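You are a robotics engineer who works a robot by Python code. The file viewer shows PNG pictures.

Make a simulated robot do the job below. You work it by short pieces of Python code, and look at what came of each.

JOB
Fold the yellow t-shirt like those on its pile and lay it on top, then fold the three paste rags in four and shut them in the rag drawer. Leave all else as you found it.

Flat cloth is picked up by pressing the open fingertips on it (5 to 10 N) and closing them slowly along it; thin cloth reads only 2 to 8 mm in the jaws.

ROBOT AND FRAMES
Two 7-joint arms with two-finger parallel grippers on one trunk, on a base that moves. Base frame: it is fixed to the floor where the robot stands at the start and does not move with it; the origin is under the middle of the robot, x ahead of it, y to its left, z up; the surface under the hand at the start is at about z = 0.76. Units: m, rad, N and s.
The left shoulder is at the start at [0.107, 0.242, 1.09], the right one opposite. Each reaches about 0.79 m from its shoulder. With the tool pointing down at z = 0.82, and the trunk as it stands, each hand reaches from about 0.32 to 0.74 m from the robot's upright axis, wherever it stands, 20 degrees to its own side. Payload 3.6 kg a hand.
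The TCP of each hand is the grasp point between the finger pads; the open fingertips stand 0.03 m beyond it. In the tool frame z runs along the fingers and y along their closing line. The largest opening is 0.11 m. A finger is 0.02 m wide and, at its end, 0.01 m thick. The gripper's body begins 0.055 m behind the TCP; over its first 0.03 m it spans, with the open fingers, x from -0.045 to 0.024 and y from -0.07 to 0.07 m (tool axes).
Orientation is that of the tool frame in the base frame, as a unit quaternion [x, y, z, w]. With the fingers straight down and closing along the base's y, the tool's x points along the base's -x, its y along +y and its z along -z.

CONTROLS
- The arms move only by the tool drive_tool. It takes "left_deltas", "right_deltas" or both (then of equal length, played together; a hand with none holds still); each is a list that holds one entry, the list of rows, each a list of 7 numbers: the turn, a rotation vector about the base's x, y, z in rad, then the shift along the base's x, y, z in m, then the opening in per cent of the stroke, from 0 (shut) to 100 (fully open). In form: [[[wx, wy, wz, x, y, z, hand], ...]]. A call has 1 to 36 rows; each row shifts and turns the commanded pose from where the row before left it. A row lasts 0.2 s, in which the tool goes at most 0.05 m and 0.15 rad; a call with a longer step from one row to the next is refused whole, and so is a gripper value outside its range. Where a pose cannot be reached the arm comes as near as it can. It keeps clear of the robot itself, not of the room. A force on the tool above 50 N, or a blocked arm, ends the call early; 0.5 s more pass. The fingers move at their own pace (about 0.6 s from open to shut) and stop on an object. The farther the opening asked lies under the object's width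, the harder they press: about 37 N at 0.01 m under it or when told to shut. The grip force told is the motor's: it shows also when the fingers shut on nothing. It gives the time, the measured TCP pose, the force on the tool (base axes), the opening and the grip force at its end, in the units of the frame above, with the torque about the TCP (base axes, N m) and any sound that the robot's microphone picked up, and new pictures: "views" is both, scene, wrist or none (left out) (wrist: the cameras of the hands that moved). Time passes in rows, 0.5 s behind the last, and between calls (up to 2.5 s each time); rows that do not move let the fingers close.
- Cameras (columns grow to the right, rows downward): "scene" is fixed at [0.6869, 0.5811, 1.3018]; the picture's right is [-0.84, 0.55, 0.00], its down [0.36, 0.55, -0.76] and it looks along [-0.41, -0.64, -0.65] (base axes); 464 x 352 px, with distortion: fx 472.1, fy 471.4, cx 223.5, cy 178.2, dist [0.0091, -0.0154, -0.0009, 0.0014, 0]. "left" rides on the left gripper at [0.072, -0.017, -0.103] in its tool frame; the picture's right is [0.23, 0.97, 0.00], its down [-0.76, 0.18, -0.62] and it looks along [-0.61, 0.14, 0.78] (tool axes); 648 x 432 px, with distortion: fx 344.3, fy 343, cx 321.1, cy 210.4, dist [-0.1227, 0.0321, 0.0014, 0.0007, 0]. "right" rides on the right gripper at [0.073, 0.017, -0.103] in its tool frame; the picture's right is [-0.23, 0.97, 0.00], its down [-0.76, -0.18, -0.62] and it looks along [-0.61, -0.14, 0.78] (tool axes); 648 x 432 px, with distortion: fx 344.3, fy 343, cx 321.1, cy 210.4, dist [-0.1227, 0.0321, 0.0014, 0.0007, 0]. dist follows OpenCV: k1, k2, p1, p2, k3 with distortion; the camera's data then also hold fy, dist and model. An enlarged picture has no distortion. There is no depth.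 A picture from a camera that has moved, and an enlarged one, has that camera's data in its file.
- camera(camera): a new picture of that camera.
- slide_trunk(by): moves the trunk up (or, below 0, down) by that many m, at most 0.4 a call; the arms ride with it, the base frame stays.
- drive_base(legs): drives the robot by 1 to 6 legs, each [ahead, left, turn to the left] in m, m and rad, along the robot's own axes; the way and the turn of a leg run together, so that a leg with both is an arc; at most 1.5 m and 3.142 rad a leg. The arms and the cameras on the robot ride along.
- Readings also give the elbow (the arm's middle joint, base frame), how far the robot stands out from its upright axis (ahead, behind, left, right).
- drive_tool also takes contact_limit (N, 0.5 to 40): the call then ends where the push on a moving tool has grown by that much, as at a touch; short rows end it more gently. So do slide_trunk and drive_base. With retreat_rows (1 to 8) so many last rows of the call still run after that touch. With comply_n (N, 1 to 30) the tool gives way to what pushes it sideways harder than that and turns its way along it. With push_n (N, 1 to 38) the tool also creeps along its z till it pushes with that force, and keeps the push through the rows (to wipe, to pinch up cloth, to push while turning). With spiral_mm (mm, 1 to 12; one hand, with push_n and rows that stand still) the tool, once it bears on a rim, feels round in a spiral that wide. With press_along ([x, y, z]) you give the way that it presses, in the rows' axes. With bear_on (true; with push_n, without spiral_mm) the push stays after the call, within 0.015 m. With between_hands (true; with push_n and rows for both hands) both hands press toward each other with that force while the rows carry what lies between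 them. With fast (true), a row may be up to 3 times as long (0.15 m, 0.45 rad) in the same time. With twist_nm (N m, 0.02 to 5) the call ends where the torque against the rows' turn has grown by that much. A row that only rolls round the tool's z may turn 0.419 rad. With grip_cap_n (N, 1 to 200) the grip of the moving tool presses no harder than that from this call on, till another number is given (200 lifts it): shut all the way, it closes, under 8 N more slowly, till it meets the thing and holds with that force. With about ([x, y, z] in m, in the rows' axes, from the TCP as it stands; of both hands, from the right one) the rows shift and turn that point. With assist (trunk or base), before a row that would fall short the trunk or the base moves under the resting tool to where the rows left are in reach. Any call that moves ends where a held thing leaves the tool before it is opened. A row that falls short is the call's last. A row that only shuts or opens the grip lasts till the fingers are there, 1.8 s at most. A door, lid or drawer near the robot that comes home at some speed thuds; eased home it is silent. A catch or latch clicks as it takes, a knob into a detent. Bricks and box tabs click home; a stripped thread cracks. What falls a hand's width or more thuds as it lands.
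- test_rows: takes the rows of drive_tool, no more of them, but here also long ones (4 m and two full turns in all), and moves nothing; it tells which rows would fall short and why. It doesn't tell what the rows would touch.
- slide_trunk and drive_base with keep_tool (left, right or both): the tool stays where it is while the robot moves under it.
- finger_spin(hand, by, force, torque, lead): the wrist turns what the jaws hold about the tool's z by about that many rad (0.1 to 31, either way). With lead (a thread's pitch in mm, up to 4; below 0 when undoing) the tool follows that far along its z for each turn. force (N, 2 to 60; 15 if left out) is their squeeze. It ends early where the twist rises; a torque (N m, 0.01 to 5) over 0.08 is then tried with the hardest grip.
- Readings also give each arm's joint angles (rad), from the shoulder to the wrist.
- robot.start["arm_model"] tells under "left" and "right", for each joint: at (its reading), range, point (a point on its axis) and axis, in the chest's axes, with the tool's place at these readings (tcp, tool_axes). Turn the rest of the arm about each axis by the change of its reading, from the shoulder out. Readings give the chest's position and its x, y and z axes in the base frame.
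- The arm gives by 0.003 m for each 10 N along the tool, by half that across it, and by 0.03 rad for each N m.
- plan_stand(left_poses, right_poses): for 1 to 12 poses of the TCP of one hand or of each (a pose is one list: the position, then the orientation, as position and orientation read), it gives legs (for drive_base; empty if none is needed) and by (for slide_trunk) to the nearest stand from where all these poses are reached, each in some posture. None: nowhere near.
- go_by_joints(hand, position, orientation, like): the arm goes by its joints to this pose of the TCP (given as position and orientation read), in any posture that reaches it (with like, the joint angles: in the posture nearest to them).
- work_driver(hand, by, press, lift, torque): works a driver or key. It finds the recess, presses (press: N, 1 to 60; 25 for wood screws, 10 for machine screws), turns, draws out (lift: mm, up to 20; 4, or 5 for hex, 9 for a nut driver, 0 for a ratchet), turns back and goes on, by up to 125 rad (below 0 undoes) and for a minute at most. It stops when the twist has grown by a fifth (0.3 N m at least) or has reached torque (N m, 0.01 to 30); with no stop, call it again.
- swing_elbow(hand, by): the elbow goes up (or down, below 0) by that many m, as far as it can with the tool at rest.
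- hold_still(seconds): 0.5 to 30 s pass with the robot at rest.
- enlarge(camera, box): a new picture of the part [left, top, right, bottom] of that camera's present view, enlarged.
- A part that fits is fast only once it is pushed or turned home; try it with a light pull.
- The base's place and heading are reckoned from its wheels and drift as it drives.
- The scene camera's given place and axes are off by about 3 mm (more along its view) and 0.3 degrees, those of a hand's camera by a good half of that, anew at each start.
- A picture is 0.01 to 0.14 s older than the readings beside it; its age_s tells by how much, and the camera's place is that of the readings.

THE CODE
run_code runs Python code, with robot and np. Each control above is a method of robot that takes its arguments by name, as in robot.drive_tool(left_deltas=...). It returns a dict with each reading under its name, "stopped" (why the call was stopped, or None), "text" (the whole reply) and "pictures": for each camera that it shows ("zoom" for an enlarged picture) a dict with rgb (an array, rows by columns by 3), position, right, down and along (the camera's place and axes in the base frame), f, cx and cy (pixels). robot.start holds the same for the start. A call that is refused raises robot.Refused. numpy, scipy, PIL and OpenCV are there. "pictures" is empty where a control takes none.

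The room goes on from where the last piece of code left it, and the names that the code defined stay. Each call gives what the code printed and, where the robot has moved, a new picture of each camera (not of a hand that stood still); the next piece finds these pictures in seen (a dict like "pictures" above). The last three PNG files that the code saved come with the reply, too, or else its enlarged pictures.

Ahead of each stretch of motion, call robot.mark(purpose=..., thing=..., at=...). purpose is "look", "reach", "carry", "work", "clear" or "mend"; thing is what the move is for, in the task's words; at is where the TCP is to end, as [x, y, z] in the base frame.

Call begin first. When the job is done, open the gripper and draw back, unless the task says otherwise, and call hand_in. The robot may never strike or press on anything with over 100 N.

Request:
begin()

```text
The code runs in /workdir/runs/start0.
time: 0.0
left_position: [0.4302, 0.3666, 0.8695]
left_orientation: [-0.001, 1.0, 0.002, -0.004]
left_contact_force: [0.0, 0.0, 0.0]
left_moment: [0.0, 0.0, 0.0]
left_opening: 0.11
left_gripper_force: 0.0
left_joint angles: [-0.36, 2.138, 0.236, 2.105, 2.11, -1.152, 1.021]
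left_elbow: [0.2291, 0.5011, 1.217]
right_position: [0.3459, -0.0339, 0.9957]
right_orientation: [0.0, 1.0, 0.004, 0.002]
right_contact_force: [0.0, 0.0, 0.0]
right_moment: [0.0, 0.0, 0.0]
right_opening: 0.11
right_gripper_force: 0.1
right_joint angles: [2.03, 0.339, -1.415, 2.182, -1.943, 1.997, -1.932]
right_elbow: [0.4029, -0.3178, 1.1589]
trunk travel left (down, up): [-0.208, 0.555]
robot x, y, heading: [0.0003, -0.0008, -0.001]
stands out: [0.49, 0.33, 0.58, 0.38]
chest position: [0.0878, 0.0001, 1.0946]
chest axes: [[0.9701, 0.0, -0.2428], [0.0, 1.0, -0.0001], [0.2428, 0.0001, 0.9701]]
at 0 s; pictures: scene, right, left
```

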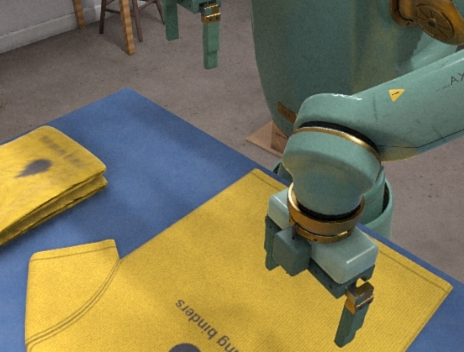

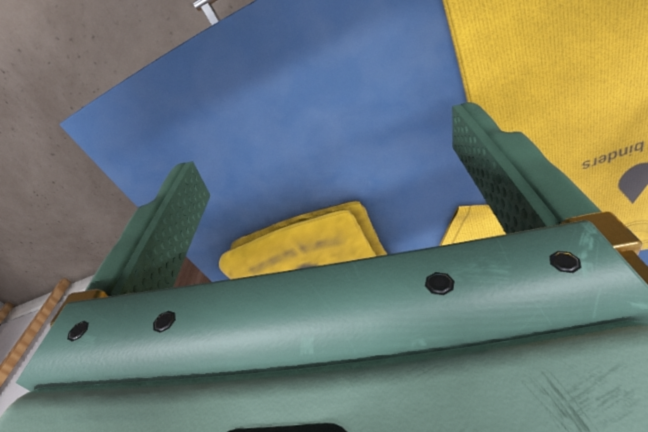

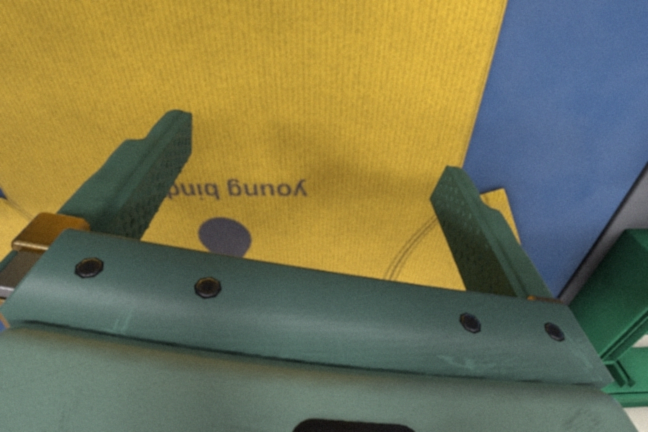

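```python
import numpy as np, cv2, json
from PIL import Image
from scipy.spatial.transform import Rotation as R
print(robot.start.keys())
for k,v in robot.start['pictures'].items():
    print(k,{a:(b if a!='rgb' else b.shape) for a,b in v.items()})
print(robot.start['arm_model'])
print(robot.start['text'])
def save(p,name,s=2):
    im=Image.fromarray(np.asarray(p['rgb'] if isinstance(p,dict) else p).astype(np.uint8))
    im=im.resize((int(im.width*s),int(im.height*s)),Image.LANCZOS); im.save(name)
save(robot.start['pictures']['scene'],'s.png',3)
```

```text
dict_keys(['stopped', 'text', 'time', 'left_position', 'left_orientation', 'left_contact_force', 'left_moment', 'left_opening', 'left_gripper_force', 'left_joint angles', 'left_elbow', 'right_position', 'right_orientation', 'right_contact_force', 'right_moment', 'right_opening', 'right_gripper_force', 'right_joint angles', 'right_elbow', 'trunk travel left (down, up)', 'robot x, y, heading', 'stands out', 'chest position', 'chest axes', 'pictures', 'arm_model'])
scene {'position': array([0.6869, 0.5811, 1.3018]), 'right': array([-0.8373,  0.5468,  0.    ]), 'down': array([ 0.3561,  0.5453, -0.7588]), 'along': array([-0.4149, -0.6353, -0.6513]), 'f': 472.1, 'cx': 223.5, 'cy': 178.2, 'fy': 471.4, 'dist': array([ 0.0091, -0.0154, -0.0009,  0.0014,  0.    ]), 'model': 'radial', 'age_s': 0.111, 'rgb': (352, 464, 3)}
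right {'position': array([ 0.2737, -0.0186,  1.0988]), 'right': array([0.2283, 0.9736, 0.0094]), 'down': array([ 0.759 , -0.184 ,  0.6246]), 'along': array([ 0.6099, -0.1354, -0.7809]), 'f': 344.3, 'cx': 321.1, 'cy': 210.4, 'fy': 343.0, 'dist': array([-0.1227,  0.0321,  0.0014,  0.0007,  0.    ]), 'model': 'radial', 'age_s': 0.097, 'rgb': (432, 648, 3)}
left {'position': array([0.3593, 0.3497, 0.9735]), 'right': array([-0.2282,  0.9736,  0.0053]), 'down': array([0.767 , 0.1764, 0.6169]), 'along': array([ 0.5997,  0.1449, -0.7869]), 'f': 344.3, 'cx': 321.1, 'cy': 210.4, 'fy': 343.0, 'dist': array([-0.1227,  0.0321,  0.0014,  0.0007,  0.    ]), 'model': 'radial', 'age_s': 0.102, 'rgb': (432, 648, 3)}
{'left': {'at': [-0.36024, 2.13838, 0.23562, 2.10452, 2.11028, -1.15244, 1.02084], 'range': [[-1.15192, 2.96706], [-0.40143, 2.56563], [-2.56563, 2.56563], [0.03491, 2.51327], [-2.86234, 2.86234], [-2.86234, 2.86234], [-3.00197, 3.00197]], 'point': [[0.0193, 0.1735, 0.0002], [0.0193, 0.2415, 0.0002], [0.037, 0.3205, 0.0473], [0.1069, 0.5009, 0.1526], [0.195, 0.4708, 0.1268], [0.3413, 0.3656, 0.05], [0.3542, 0.3658, -0.0034]], 'axis': [[0.0, -1.0, -0.0001], [0.936, 0.0001, -0.3519], [-0.1892, -0.8431, -0.5034], [-0.0699, 0.5229, -0.8495], [-0.747, 0.5369, 0.392], [-0.8337, -0.4559, 0.3116], [-0.2349, -0.0032, 0.972]], 'slides': [False, False, False, False, False, False, False], 'tcp': [0.3859, 0.3662, -0.1347], 'tool_axes': [[-0.972, -0.0024, -0.2349], [-0.003, 1.0, 0.0025], [0.2349, 0.0032, -0.972]]}, 'right': {'at': [2.02895, 0.3379, -1.41511, 2.18236, -1.94185, 1.99648, -1.93156], 'range': [[-1.15192, 2.96706], [-0.40143, 2.56563], [-2.56563, 2.56563], [0.03491, 2.51327], [-2.86234, 2.86234], [-2.86234, 2.86234], [-3.00197, 3.00197]], 'point': [[0.0193, -0.1738, 0.0001], [0.0193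, -0.2419, 0.0001], [0.0985, -0.2729, 0.0392], [0.2898, -0.3182, 0.1388], [0.286, -0.2226, 0.1528], [0.2269, -0.0359, 0.1514], [0.2405, -0.0354, 0.0981]], 'axis': [[0.0, -1.0, -0.0001], [0.4429, 0.0001, -0.8966], [0.8459, -0.3316, 0.4178], [-0.4836, -0.1465, 0.8629], [-0.3015, 0.9534, -0.0071], [-0.662, 0.3102, -0.6823], [0.2471, 0.0086, -0.9689]], 'slides': [False, False, False, False, False, False, False], 'tcp': [0.2739, -0.0342, -0.0327], 'tool_axes': [[-0.969, 0.0002, -0.2471], [-0.0019, 1.0, 0.0083], [0.2471, 0.0086, -0.9689]]}}
time: 0.0
left_position: [0.4302, 0.3666, 0.8695]
left_orientation: [-0.001, 1.0, 0.002, -0.004]
left_contact_force: [0.0, 0.0, 0.0]
left_moment: [0.0, 0.0, 0.0]
left_opening: 0.11
left_gripper_force: 0.0
left_joint angles: [-0.36, 2.138, 0.236, 2.105, 2.11, -1.152, 1.021]
left_elbow: [0.2291, 0.5011, 1.217]
right_position: [0.3459, -0.0339, 0.9957]
right_orientation: [0.0, 1.0, 0.004, 0.002]
right_contact_force: [0.0, 0.0, 0.0]
right_moment: [0.0, 0.0, 0.0]
right_opening: 0.11
right_gripper_force: 0.1
right_joint angles: [2.03, 0.339, -1.415, 2.182, -1.943, 1.997, -1.932]
right_elbow: [0.4029, -0.3178, 1.1589]
trunk travel left (down, up): [-0.208, 0.555]
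robot x, y, heading: [0.0003, -0.0008, -0.001]
stands out: [0.49, 0.33, 0.58, 0.38]
chest position: [0.0878, 0.0001, 1.0946]
chest axes: [[0.9701, 0.0, -0.2428], [0.0, 1.0, -0.0001], [0.2428, 0.0001, 0.9701]]
at 0 s; pictures: s.png
```

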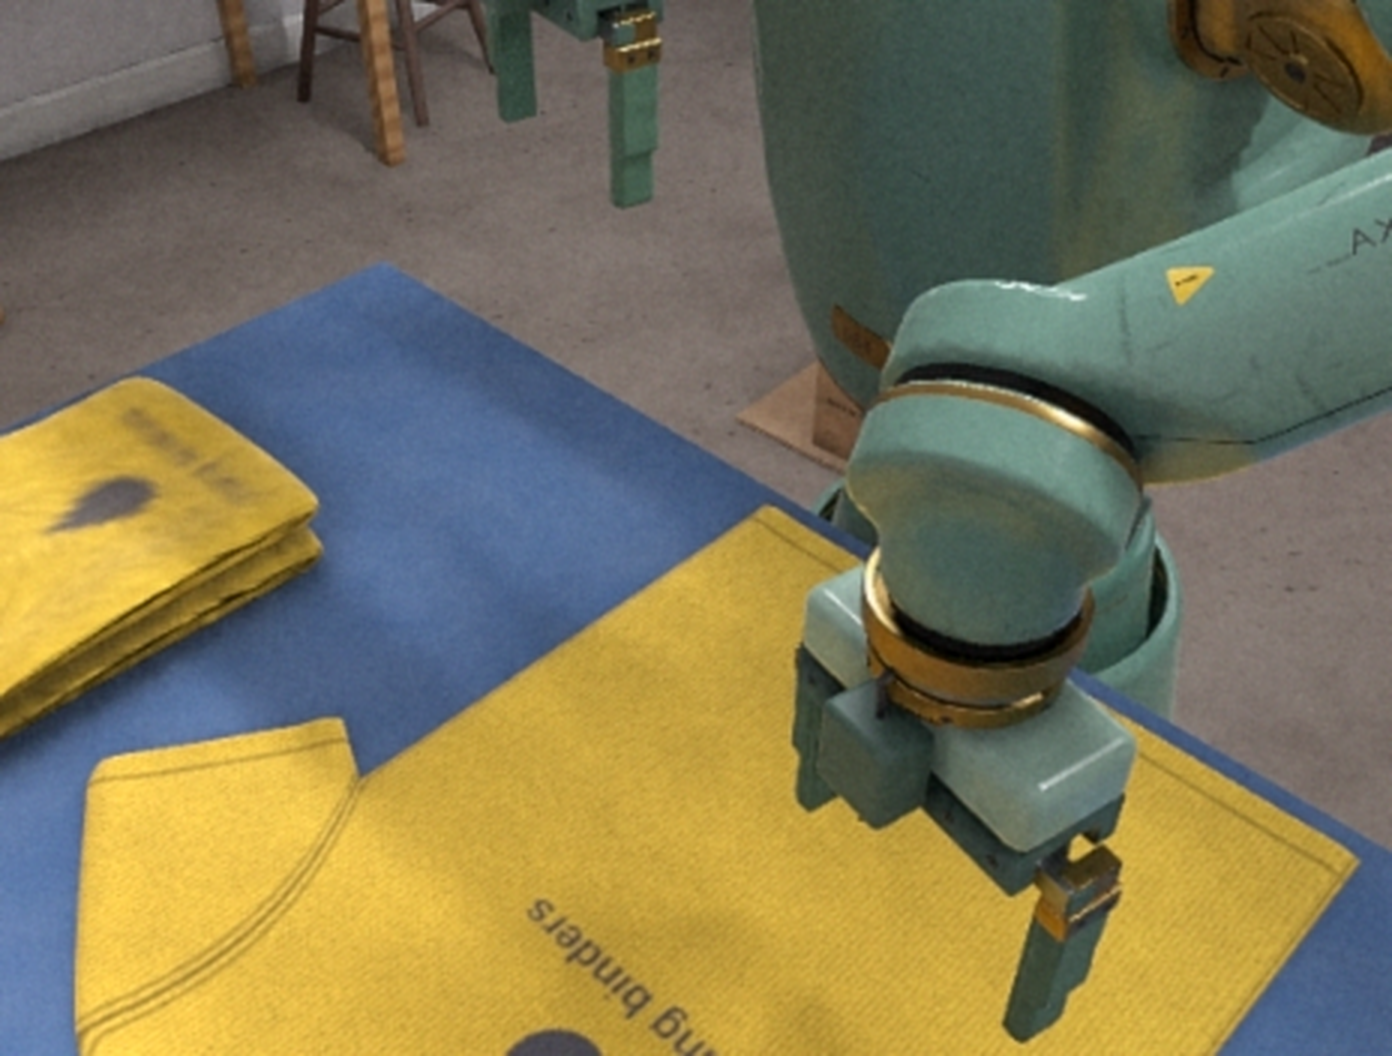

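```python
def proj(p,P):
    P=np.asarray(P,float); d=P-p['position']
    x=d@p['right']; y=d@p['down']; z=d@p['along']
    zz=np.where(z>1e-3,z,1e-3)
    a=x/zz;b=y/zz
    r2=a*a+b*b
    if 'dist' in p and p.get('dist') is not None:
        k1,k2,p1,p2,k3=p['dist']
        f=1+k1*r2+k2*r2*r2+k3*r2**3
        a,b=a*f+2*p1*a*b+p2*(r2+2*a*a), b*f+p1*(r2+2*b*b)+2*p2*a*b
    u=p['f']*a+p['cx']; v=p.get('fy',p['f'])*b+p['cy']
    bad=(z<=1e-3)|(r2>2.2)
    return np.stack([np.where(bad,-1e4,u),np.where(bad,-1e4,v)],-1)
def ray(p,u,v):
    K=np.array([[p['f'],0,p['cx']],[0,p.get('fy',p['f']),p['cy']],[0,0,1]])
    dist=np.array(p['dist']) if p.get('dist') is not None else np.zeros(5)
    ab=cv2.undistortPointsIter(np.array([[[u,v]]],float),K,dist,None,None,(3,100,1e-9))[0,0]
    d=p['right']*ab[0]+p['down']*ab[1]+p['along']
    return d/np.linalg.norm(d)
def hit(p,u,v,z=0.76):
    d=ray(p,u,v); t=(z-p['position'][2])/d[2]
    return p['position']+t*d
def tri(obs):
    A=np.zeros((3,3));b=np.zeros(3)
    for p,u,v in obs:
        d=ray(p,u,v);M=np.eye(3)-np.outer(d,d);A+=M;b+=M@p['position']
    X=np.linalg.solve(A,b)
    return X,[np.round(proj(p,X)-[u,v],1) for p,u,v in obs]
def top(p,xr=(0.1,1.0),yr=(-0.5,0.9),z=0.76,res=0.001,grid=0.1,name=None):
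    xs=np.arange(xr[1],xr[0],-res); ys=np.arange(yr[1],yr[0],-res)
    X,Y=np.meshgrid(xs,ys,indexing='ij')
    uv=proj(p,np.stack([X,Y,np.full_like(X,z)],-1)).astype(np.float32)
    im=cv2.remap(np.ascontiguousarray(p['rgb']).astype(np.uint8),uv[...,0],uv[...,1],cv2.INTER_CUBIC)
    if grid:
        ov=im.copy()
        for x in np.arange(np.ceil(xr[0]/grid)*grid,xr[1],grid):
            r=int(round((xr[1]-x)/res)); cv2.line(ov,(0,r),(im.shape[1],r),(255,255,255),1)
        for y in np.arange(np.ceil(yr[0]/grid)*grid,yr[1],grid):
            c=int(round((yr[1]-y)/res)); cv2.line(ov,(c,0),(c,im.shape[0]),(255,255,255),1)
        im=cv2.addWeighted(im,0.7,ov,0.3,0)
        for x in np.arange(np.ceil(xr[0]/grid)*grid,xr[1],grid):
            r=int(round((xr[1]-x)/res)); cv2.putText(im,'%.2f'%x,(2,r-2),0,0.45,(255,80,80),1,cv2.LINE_AA)
        for y in np.arange(np.ceil(yr[0]/grid)*grid,yr[1],grid):
            c=int(round((yr[1]-y)/res)); cv2.putText(im,'%.2f'%y,(c+2,12),0,0.45,(255,80,80),1,cv2.LINE_AA)
    if name: Image.fromarray(im).save(name)
    return im
S0=robot.start['pictures']
for k in S0: top(S0[k],name=k+'_top.png')
```

```text
at 0 s; pictures: scene_top.png, right_top.png, left_top.png
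```

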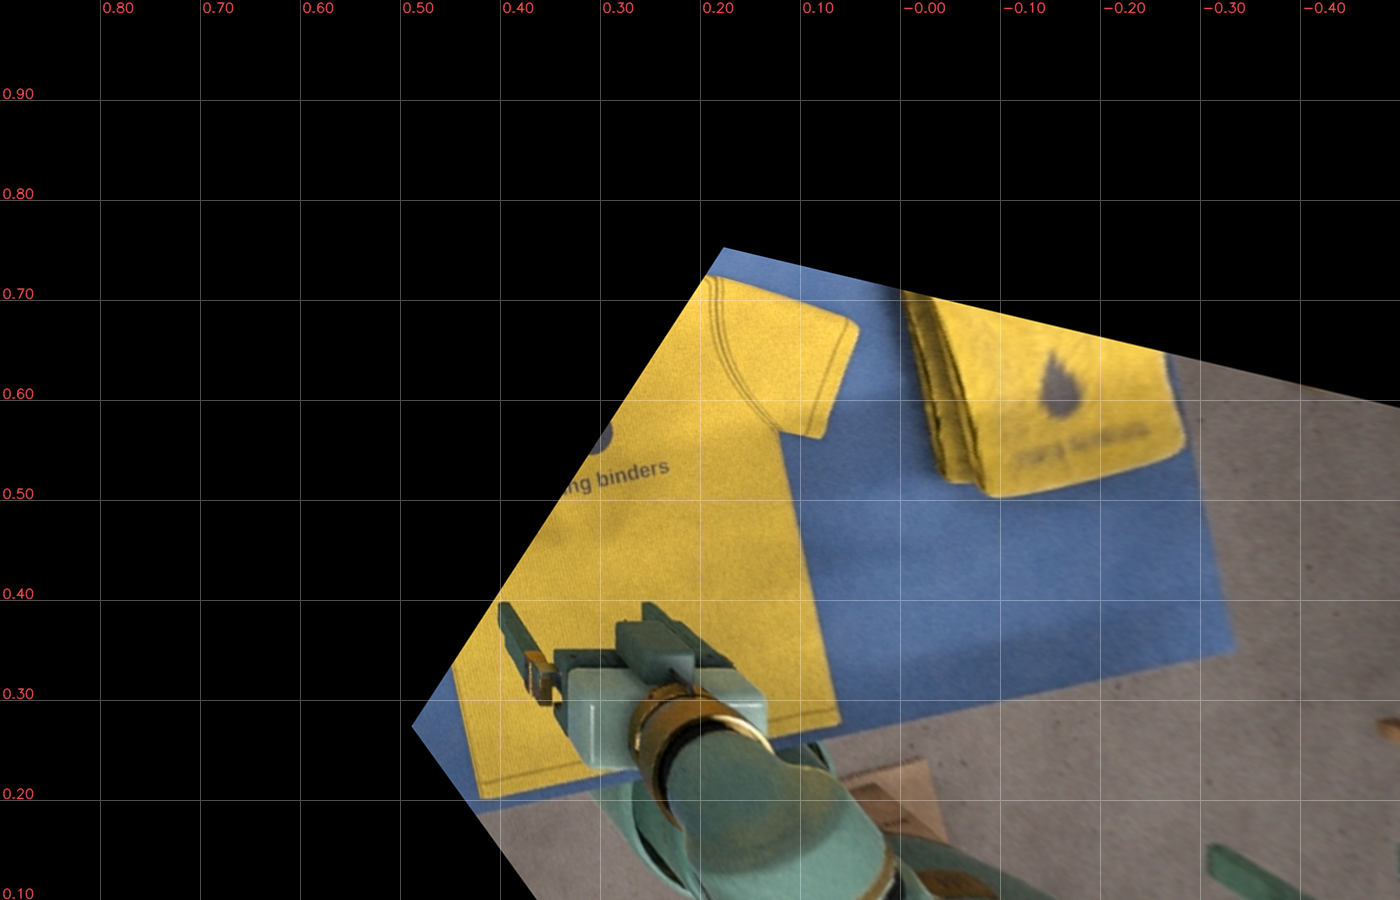

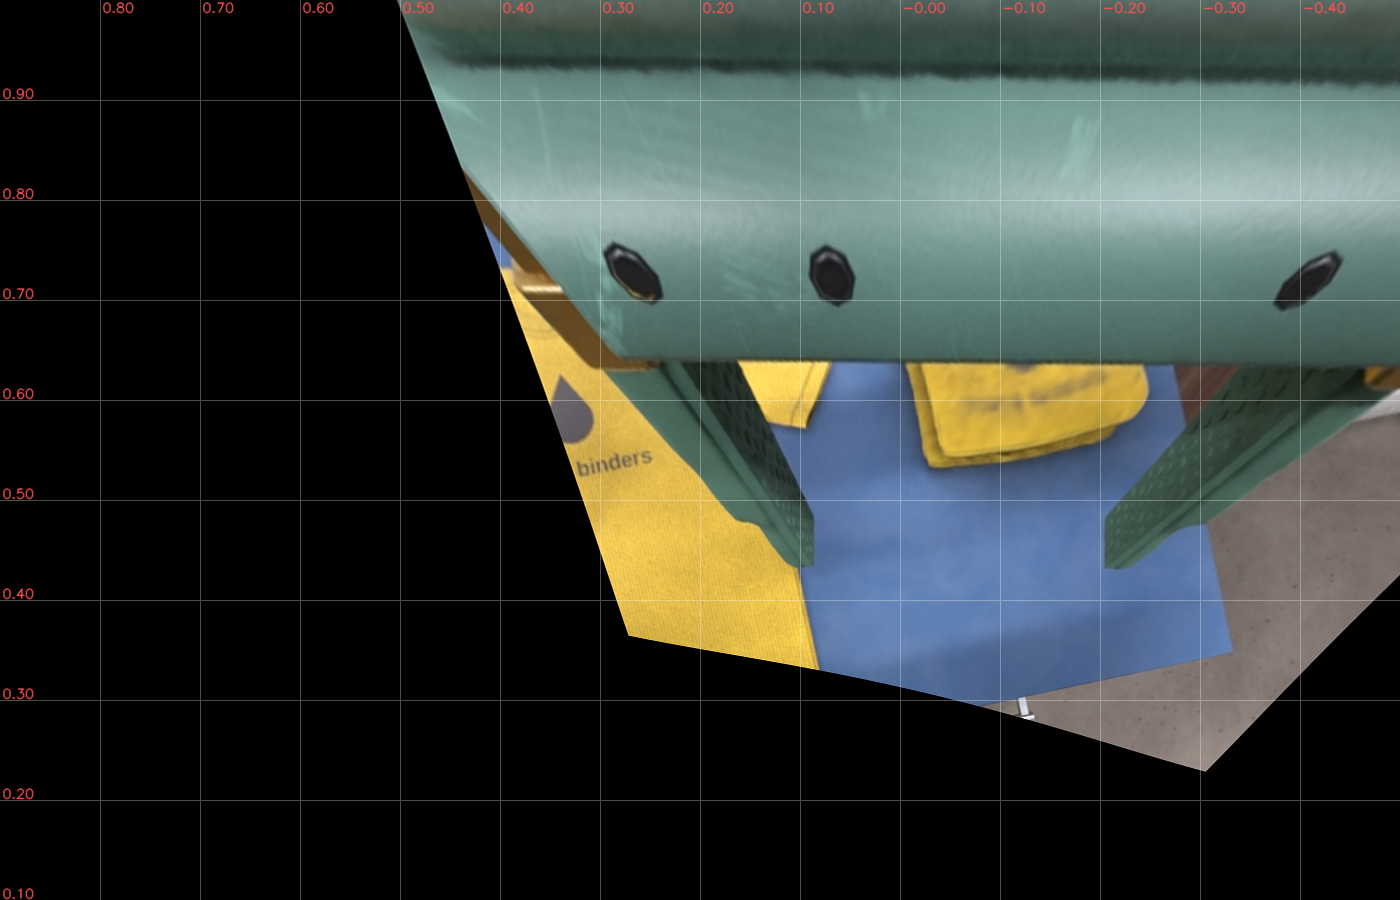

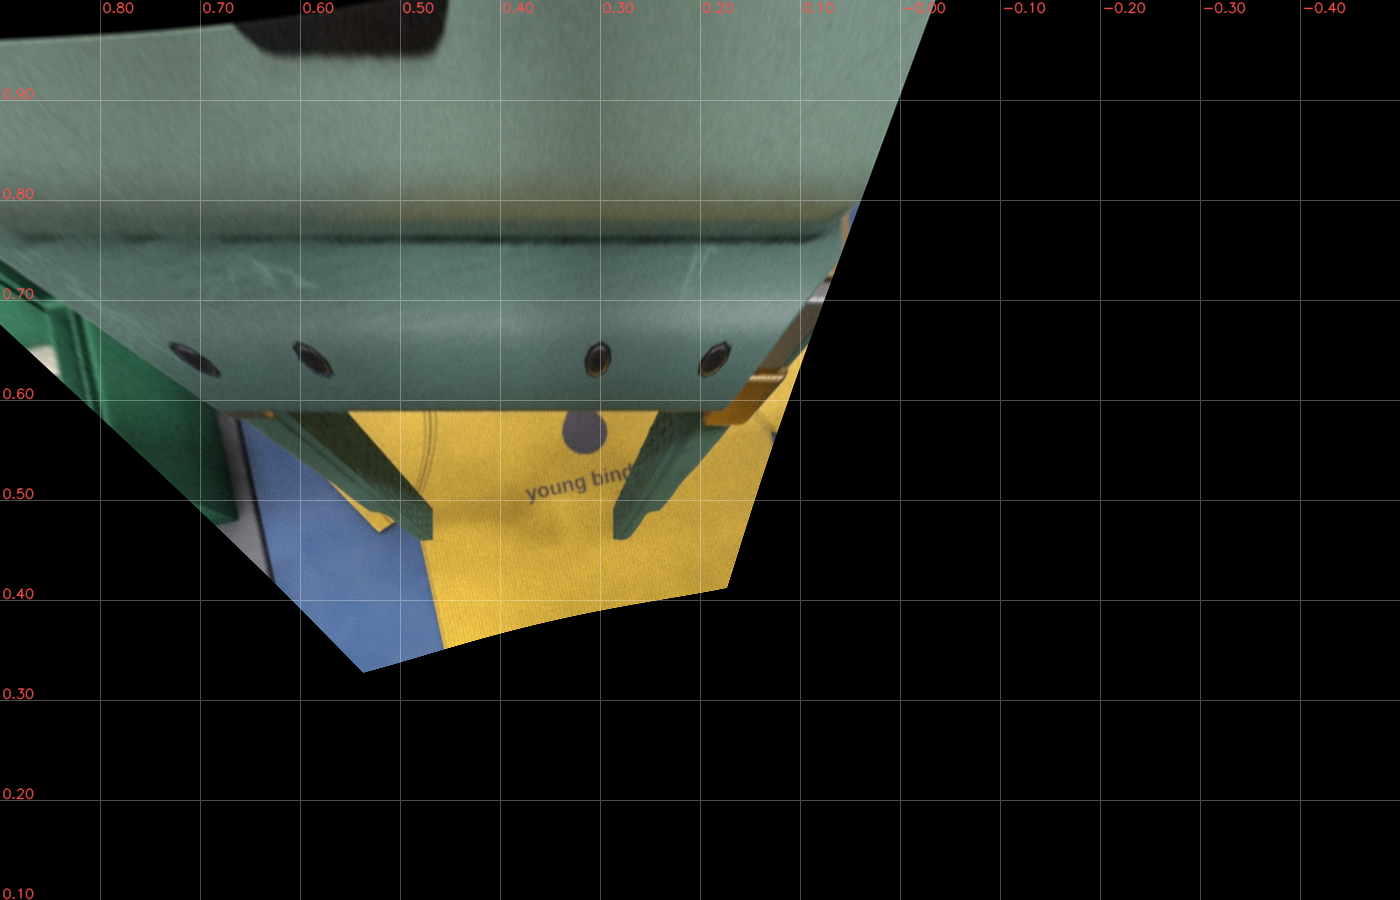

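```python
z1=robot.enlarge(camera='scene',box=[0,110,130,260])['pictures']['zoom']
z2=robot.enlarge(camera='right',box=[200,170,420,300])['pictures']['zoom']
z3=robot.enlarge(camera='left',box=[500,150,648,432])['pictures']['zoom']
print(z1['rgb'].shape)
```

```text
(354, 464, 3)
at 0 s; pictures: 002_zoom.png, 003_zoom.png, 004_zoom.png
```

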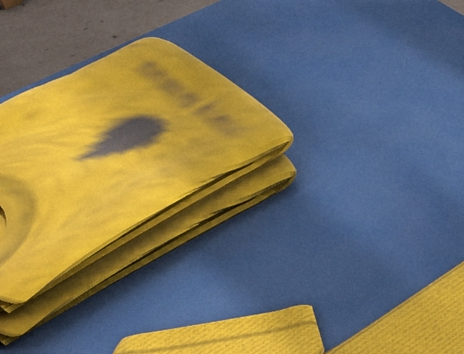

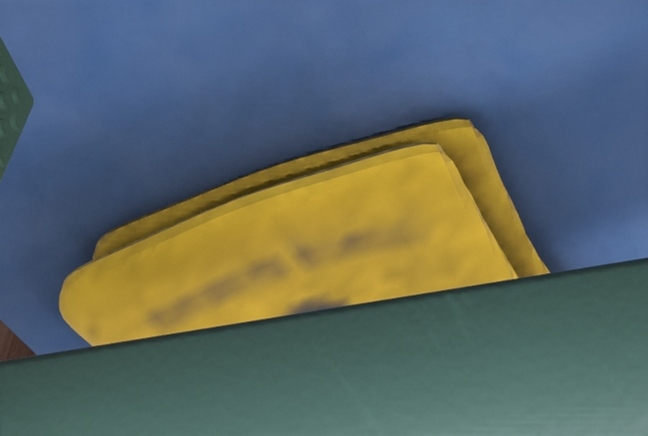

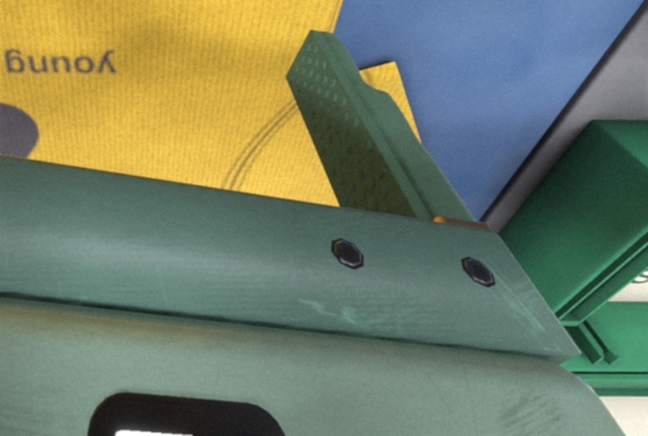

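```python
import time
za=robot.enlarge(camera='scene',box=[40,140,120,200])['pictures']['zoom']
zb=robot.enlarge(camera='scene',box=[0,185,80,245])['pictures']['zoom']
zc=robot.enlarge(camera='scene',box=[0,120,150,234])['pictures']['zoom']
save(za,'a.png',2.5);save(zb,'b.png',2.5);save(zc,'c.png',2.5)
```

```text
at 0 s; pictures: a.png, b.png, c.png
```

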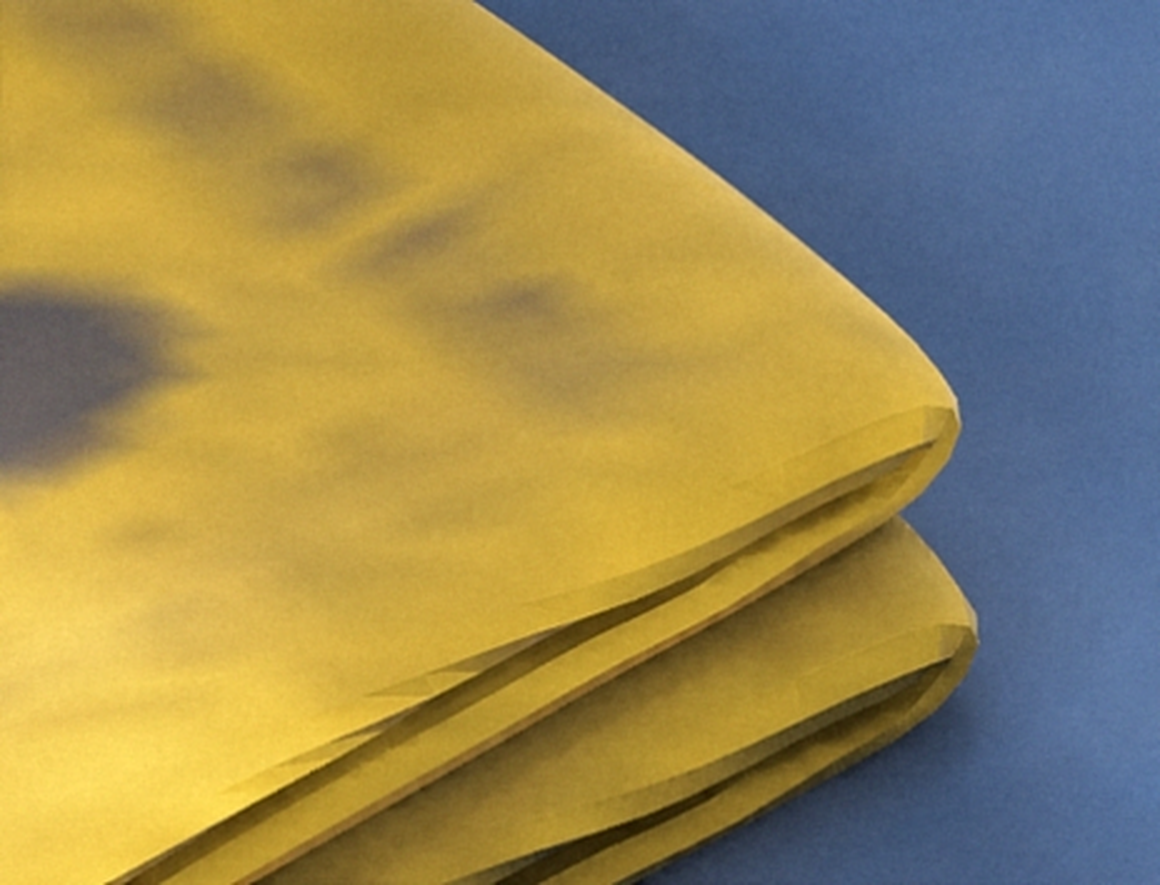

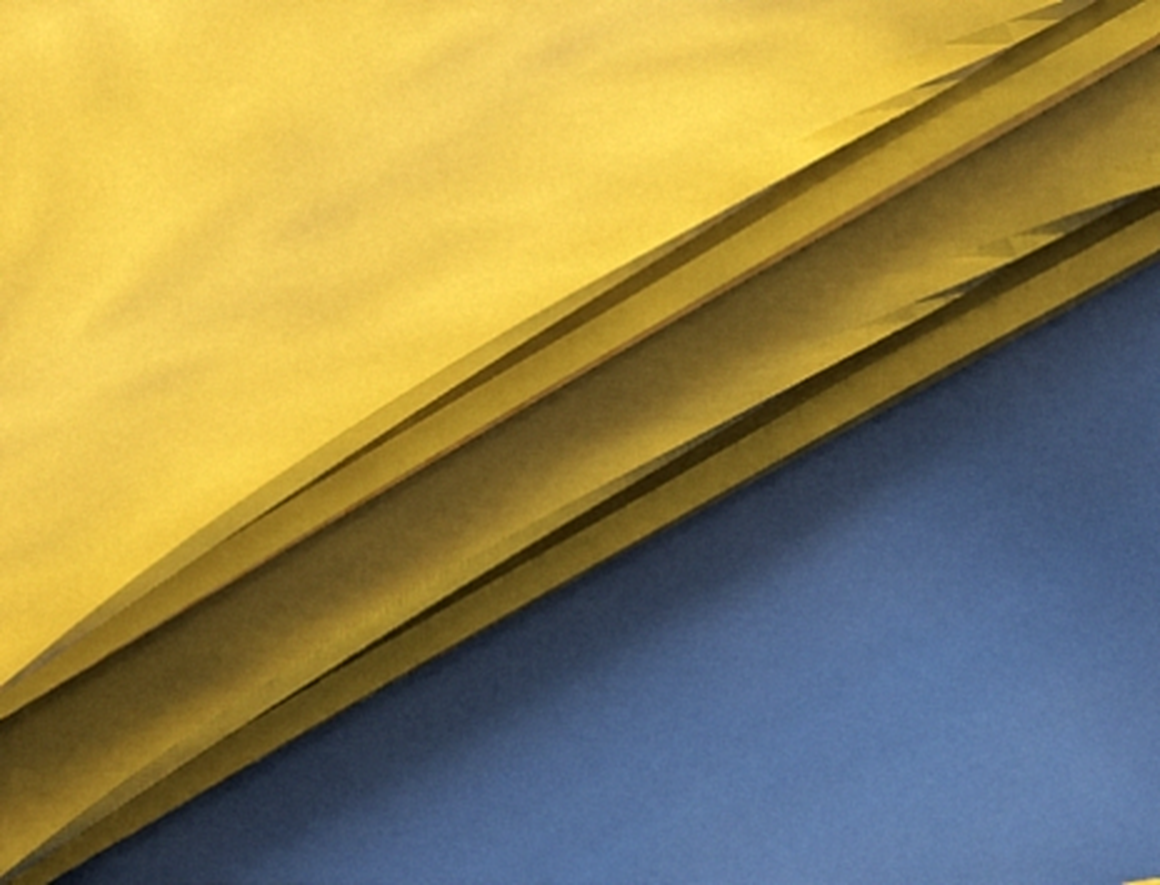

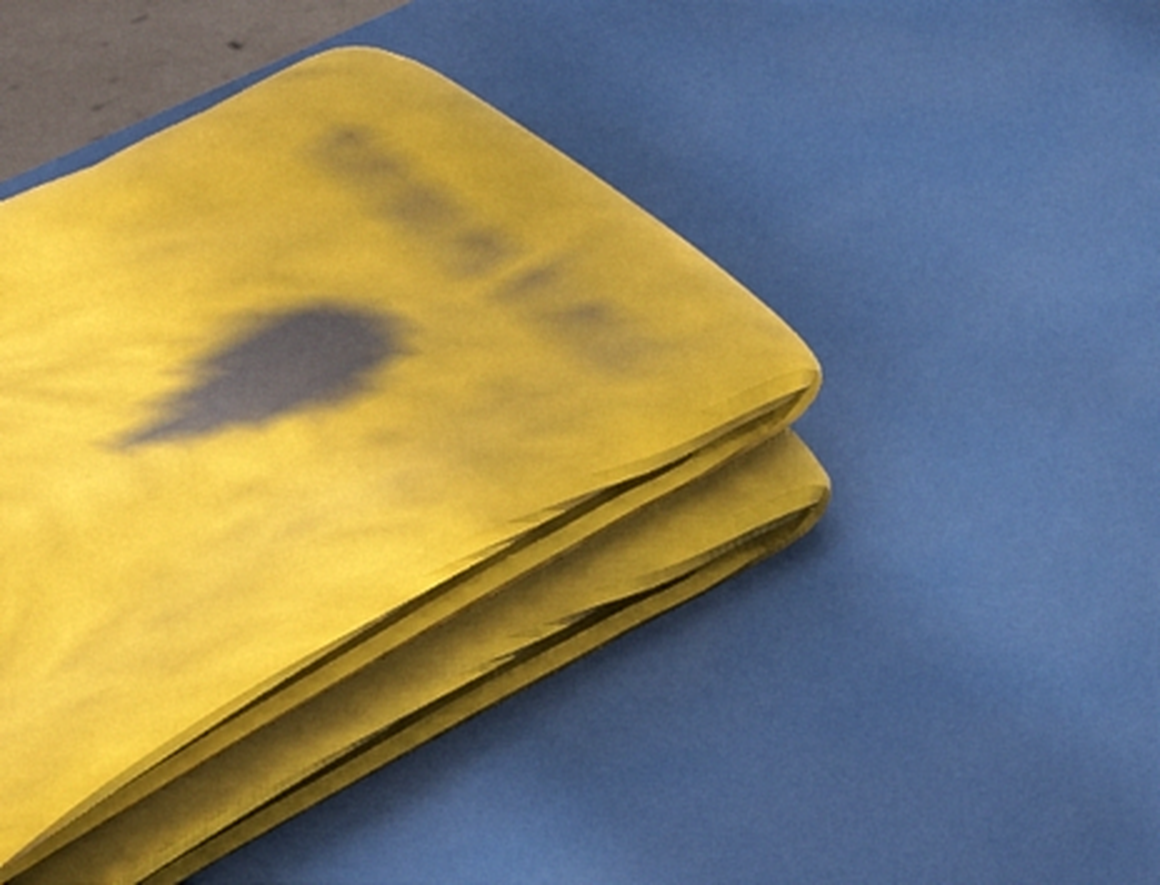

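```python
R0=R.from_quat([0,1,0,0])
def ori(yaw=0,pitch=0,roll=0):
    # yaw about z; pitch>0: fingers lean forward (along yawed x); roll>0: fingers lean to the left
    return R.from_euler('z',yaw,degrees=True)*R.from_euler('y',-pitch,degrees=True)*R.from_euler('x',roll,degrees=True)*R0
ST=dict(robot.start)
def upd(r):
    for k,v in r.items():
        if k not in('pictures',): ST[k]=v
    return r
def pose(h): return np.array(ST[h+'_position'],float),R.from_quat(ST[h+'_orientation'])
GR={'left':100.,'right':100.}
def show(r,extra=False):
    s='t=%.1f stop=%s'%(r['time'],r['stopped'])
    for h in('left','right'):
        if h+'_position' in r:
            s+='\n %s p=%s q=%s F=%s open=%.4f g=%.1f j=%s'%(h,np.round(r[h+'_position'],4).tolist(),np.round(r[h+'_orientation'],3).tolist(),np.round(r[h+'_contact_force'],1).tolist(),r[h+'_opening'],r[h+'_gripper_force'],np.round(r[h+'_joint angles'],2).tolist())
    s+='\n base=%s chest=%s trunk=%s'%(r.get('robot x, y, heading'),r.get('chest position'),r.get('trunk travel left (down, up)'))
    known=('time','left_','right_','trunk travel','robot x','stands out','chest ')
    for l in r['text'].split('\n'):
        if not l.startswith(known): s+='\n | '+l
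    print(s)
def rows_from(h,poses,start=None):
    p,q=start if start is not None else pose(h); out=[]
    for P,Q,g in poses:
        out.append([float(a) for a in list((Q*q.inv()).as_rotvec())+list(np.asarray(P)-p)+[g]]); p,q=np.asarray(P,float),Q
    return out
def ease(n):
    t=np.arange(1,n+1)/n
    return 0.5*t+0.5*(3*t*t-2*t**3)
def line(h,P,Q,g=None,n=None,start=None,step=0.038,astep=0.11):
    p,q=start if start is not None else pose(h)
    g0=GR[h]; g=g0 if g is None else g
    rv=(Q*q.inv()).as_rotvec()
    if n is None: n=max(1,int(np.ceil(max(np.linalg.norm(np.asarray(P)-p)/step,np.linalg.norm(rv)/astep))))
    return [(p+(np.asarray(P)-p)*s,R.from_rotvec(rv*s)*q,g0+(g-g0)*s) for s in ease(n)]
def go(L=None,Rr=None,test=False,**kw):
    a={}
    if L is not None: a['left_deltas']=[rows_from('left',L)]
    if Rr is not None: a['right_deltas']=[rows_from('right',Rr)]
    if test:
        r=robot.test_rows(**a); print(r['text']); return r
    r=upd(robot.drive_tool(**a,**kw))
    if L is not None: GR['left']=L[-1][2]
    if Rr is not None: GR['right']=Rr[-1][2]
    show(r); return r
L=line('left',[0.40,0.42,1.15],ori(40,15),n=10)
Rr=line('right',[0.40,-0.03,1.18],ori(12,10),n=10)
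r=go(L,Rr,test=True)
print(r.keys())
```

```text
every row is in reach
dict_keys(['stopped', 'text', 'every row is in reach', 'pictures'])
at 0 s; pictures: scene
```

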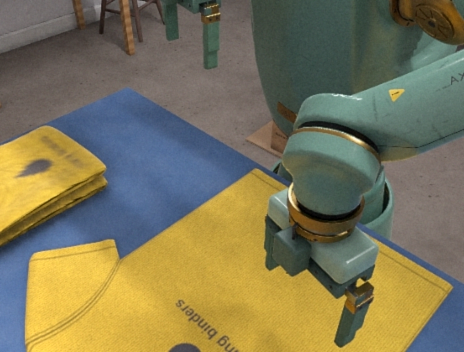

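```python
robot.mark(purpose='look',thing='yellow t-shirt and its pile',at=[0.40,0.42,1.15])
r=go(L,Rr,views='both')
P1=r['pictures']
```

```text
t=2.5 stop=None
 left p=[0.4001, 0.4194, 1.1505] q=[-0.34, 0.931, 0.042, 0.123] F=[0.0, 0.4, 0.3] open=0.1100 g=0.0 j=[0.48, 2.32, 0.1, 1.96, 2.71, -1.77, 1.61]
 right p=[0.4005, -0.0301, 1.1805] q=[-0.104, 0.991, 0.011, 0.087] F=[0.2, 0.1, -0.4] open=0.1100 g=0.2 j=[2.48, 0.32, -1.39, 1.74, -1.81, 2.2, -2.6]
 base=[0.0003, -0.0008, -0.001] chest=[0.0879, 0.0001, 1.0942] trunk=[-0.208, 0.555]
 | left joints allow a turn about the tool's z of: [5.236, -1.571]
 | right joints allow a turn about the tool's z of: [5.934, -0.349]
at 2 s; pictures: scene, right, left
```

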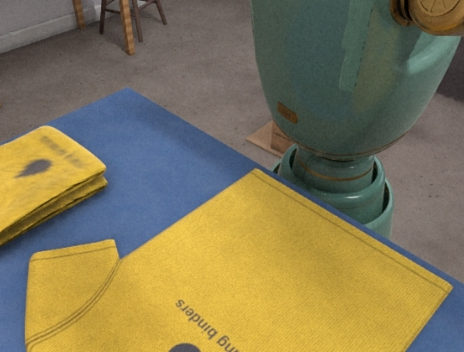

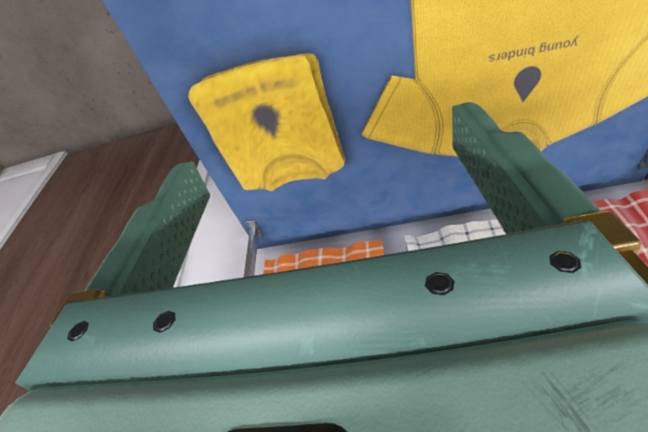

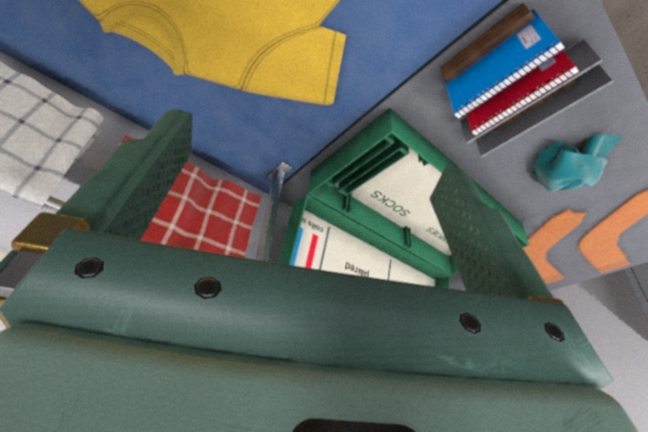

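```python
TH=np.radians(12.0)
U=np.array([np.cos(TH),np.sin(TH),0]);V=np.array([-np.sin(TH),np.cos(TH),0]);Z=np.array([0,0,1.])
def W(u,v,z): return u*U+v*V+z*Z
def T(P): P=np.asarray(P); return np.round(np.array([P@U,P@V,P[2]]),4)
def topT(p,ur=(0.2,1.1),vr=(-0.5,0.8),z=0.76,res=0.001,grid=0.1,name=None):
    us=np.arange(ur[1],ur[0],-res); vs=np.arange(vr[1],vr[0],-res)
    A,B=np.meshgrid(us,vs,indexing='ij')
    Pw=A[...,None]*U+B[...,None]*V+z*Z
    uv=proj(p,Pw).astype(np.float32)
    im=cv2.remap(np.ascontiguousarray(p['rgb']).astype(np.uint8),uv[...,0],uv[...,1],cv2.INTER_CUBIC)
    if grid:
        ov=im.copy()
        gu=np.arange(np.ceil(ur[0]/grid-1e-9)*grid,ur[1],grid); gv=np.arange(np.ceil(vr[0]/grid-1e-9)*grid,vr[1],grid)
        for x in gu:
            r=int(round((ur[1]-x)/res)); cv2.line(ov,(0,r),(im.shape[1],r),(255,255,255),1)
        for y in gv:
            c=int(round((vr[1]-y)/res)); cv2.line(ov,(c,0),(c,im.shape[0]),(255,255,255),1)
        im=cv2.addWeighted(im,0.7,ov,0.3,0)
        for x in gu:
            r=int(round((ur[1]-x)/res)); cv2.putText(im,'%.2f'%x,(2,r-2),0,0.45,(255,80,80),1,cv2.LINE_AA)
        for y in gv:
            c=int(round((vr[1]-y)/res)); cv2.putText(im,'%.2f'%y,(c+2,12),0,0.45,(255,80,80),1,cv2.LINE_AA)
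    if name: Image.fromarray(im).save(name)
    return im
for k in P1: topT(P1[k],name=k+'_top.png')
```

```text
at 2 s; pictures: scene_top.png, right_top.png, left_top.png
```

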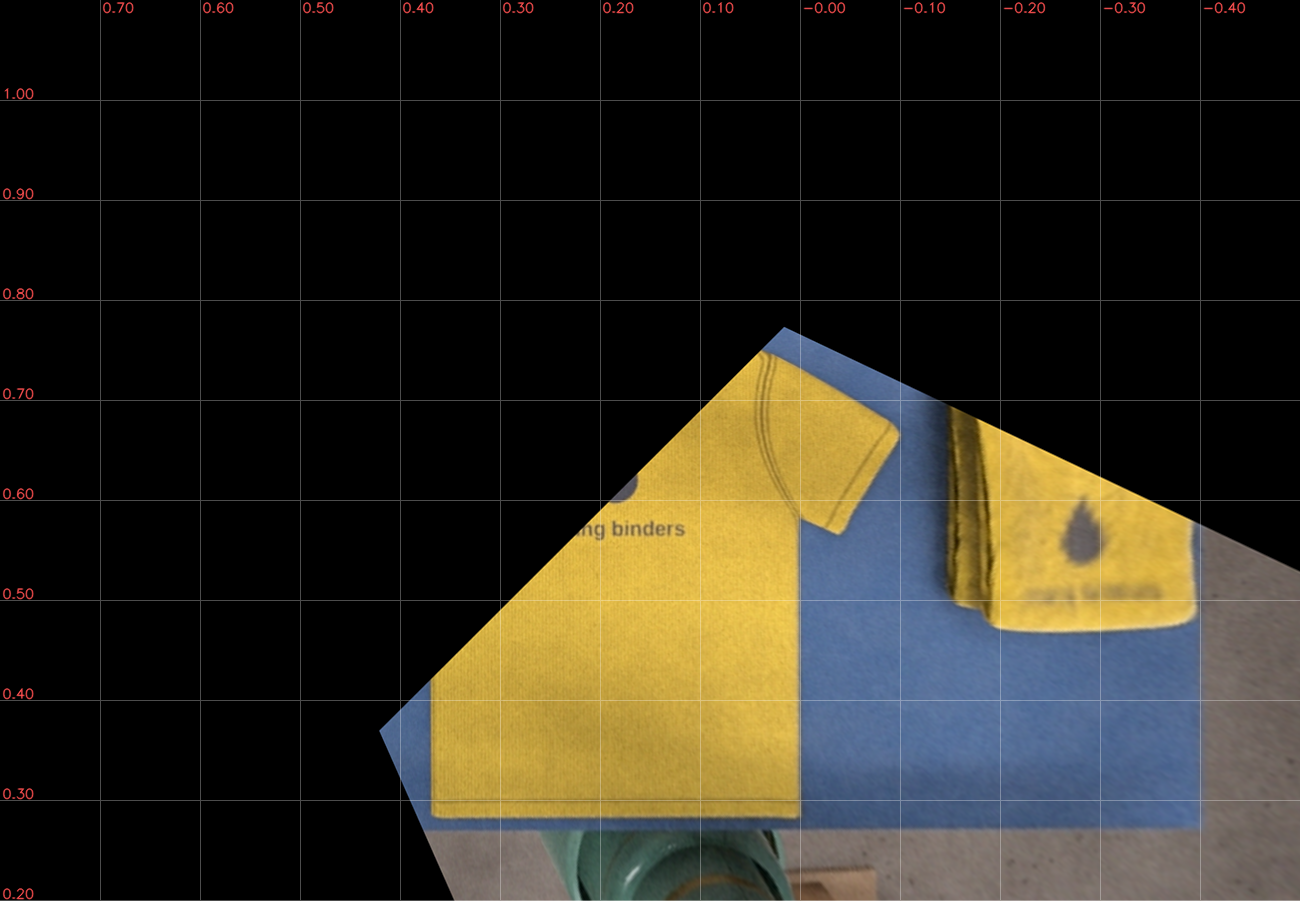

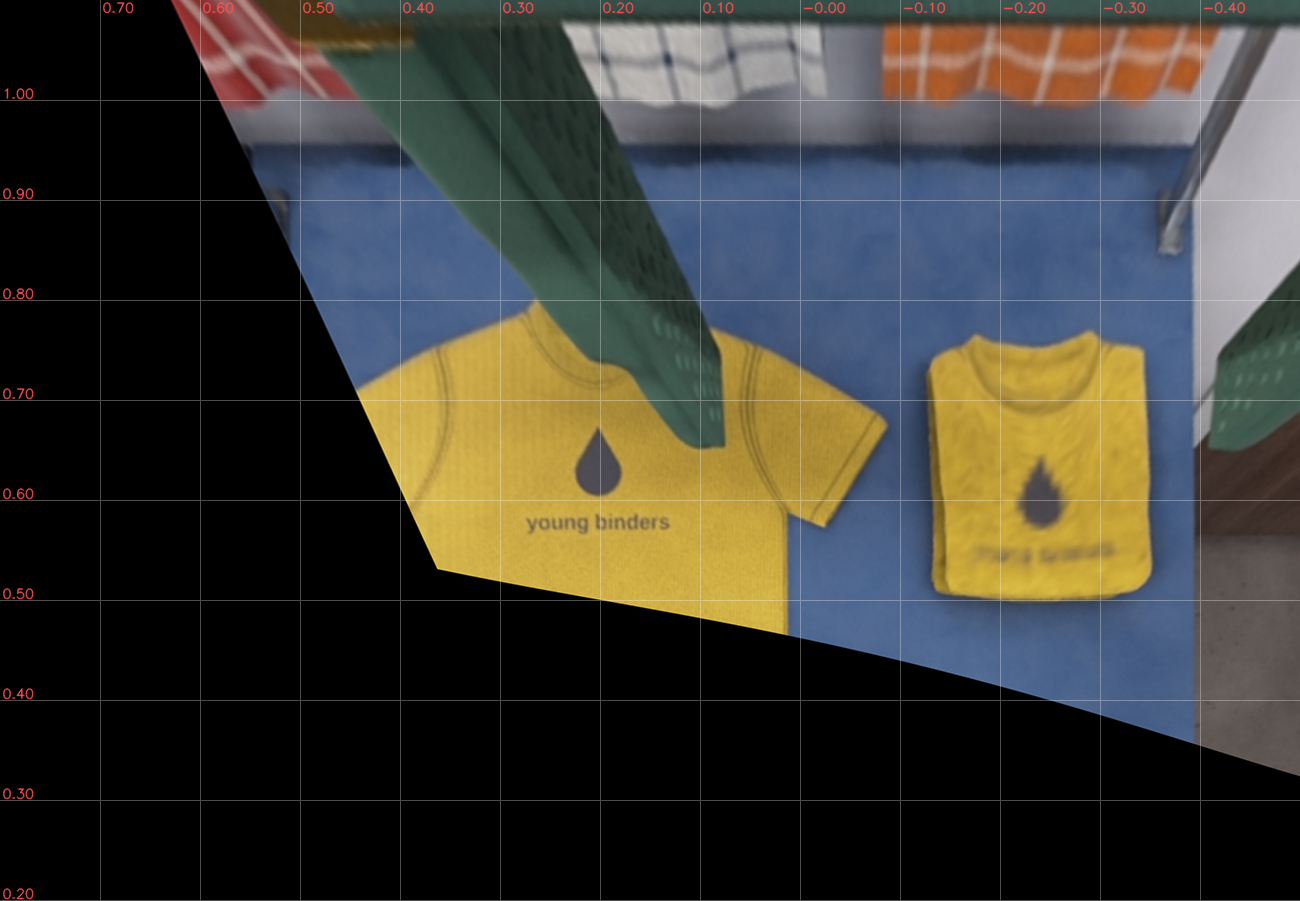

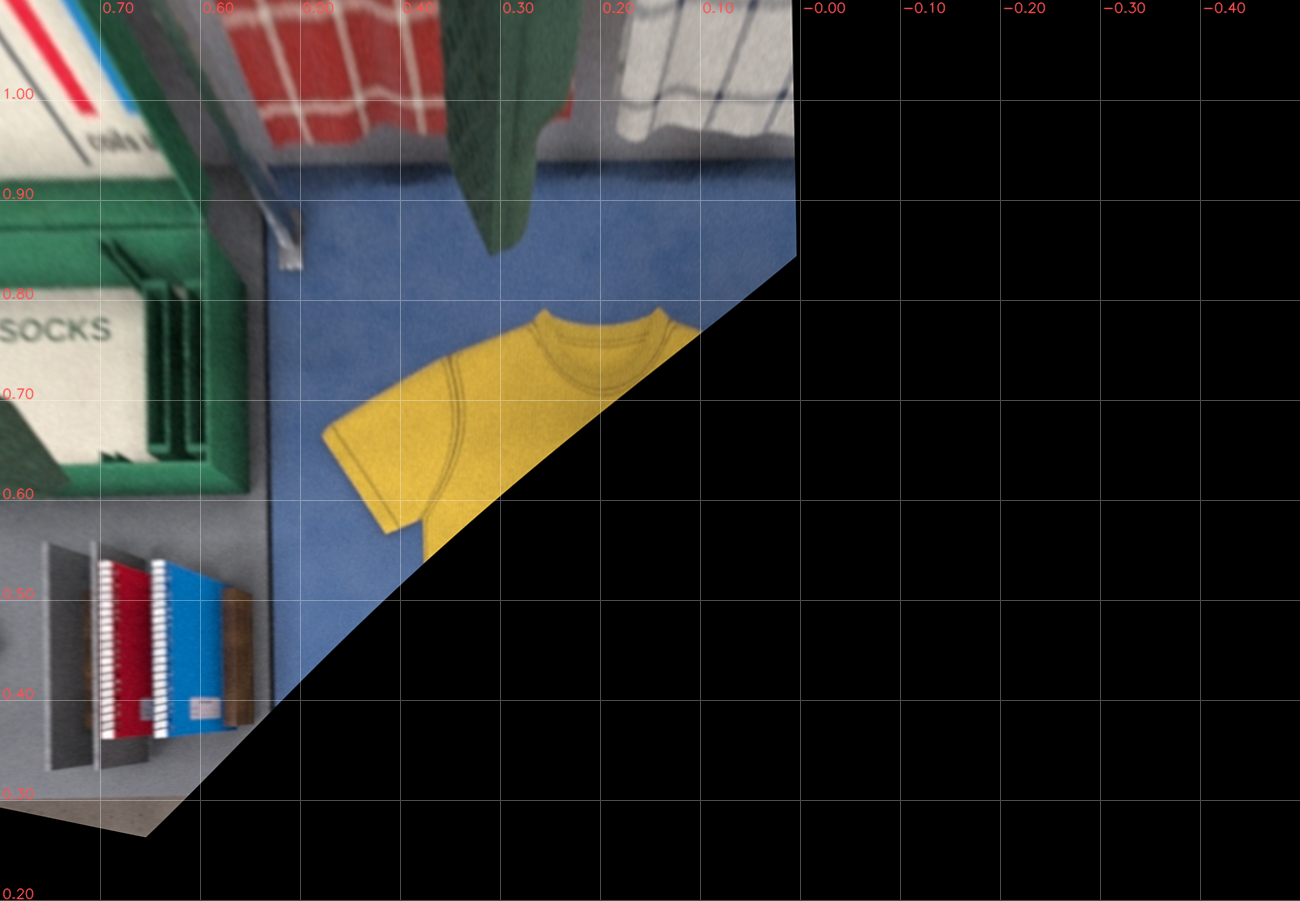

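```python
zs=robot.enlarge(camera='scene',box=[10,225,160,339])['pictures']['zoom']
zr=robot.enlarge(camera='right',box=[340,20,580,180])['pictures']['zoom']
zp=robot.enlarge(camera='right',box=[150,45,390,205])['pictures']['zoom']
for z in (zs,zr,zp): print({a:(b if a!='rgb' else b.shape) for a,b in z.items()})
save(zs,'a.png',2);save(zr,'b.png',2);save(zp,'c.png',2)
```

```text
{'position': array([0.6869, 0.5811, 1.3018]), 'right': array([-0.8373,  0.5468,  0.    ]), 'down': array([ 0.3561,  0.5453, -0.7588]), 'along': array([-0.4149, -0.6353, -0.6513]), 'f': 1457.7, 'cx': 660.1, 'cy': -144.3, 'age_s': 0.119, 'rgb': (354, 464, 3)}
{'position': array([ 0.3102, -0.0331,  1.2693]), 'right': array([0.0165, 0.999 , 0.0432]), 'down': array([ 0.6655, -0.0433,  0.7452]), 'along': array([ 0.7462,  0.0165, -0.6654]), 'f': 829.3, 'cx': -43.0, 'cy': 509.8, 'age_s': 0.105, 'rgb': (436, 648, 3)}
{'position': array([ 0.3102, -0.0331,  1.2693]), 'right': array([0.0165, 0.999 , 0.0432]), 'down': array([ 0.6655, -0.0433,  0.7452]), 'along': array([ 0.7462,  0.0165, -0.6654]), 'f': 876.6, 'cx': 465.0, 'cy': 450.1, 'age_s': 0.105, 'rgb': (436, 648, 3)}
at 2 s; pictures: a.png, b.png, c.png
```

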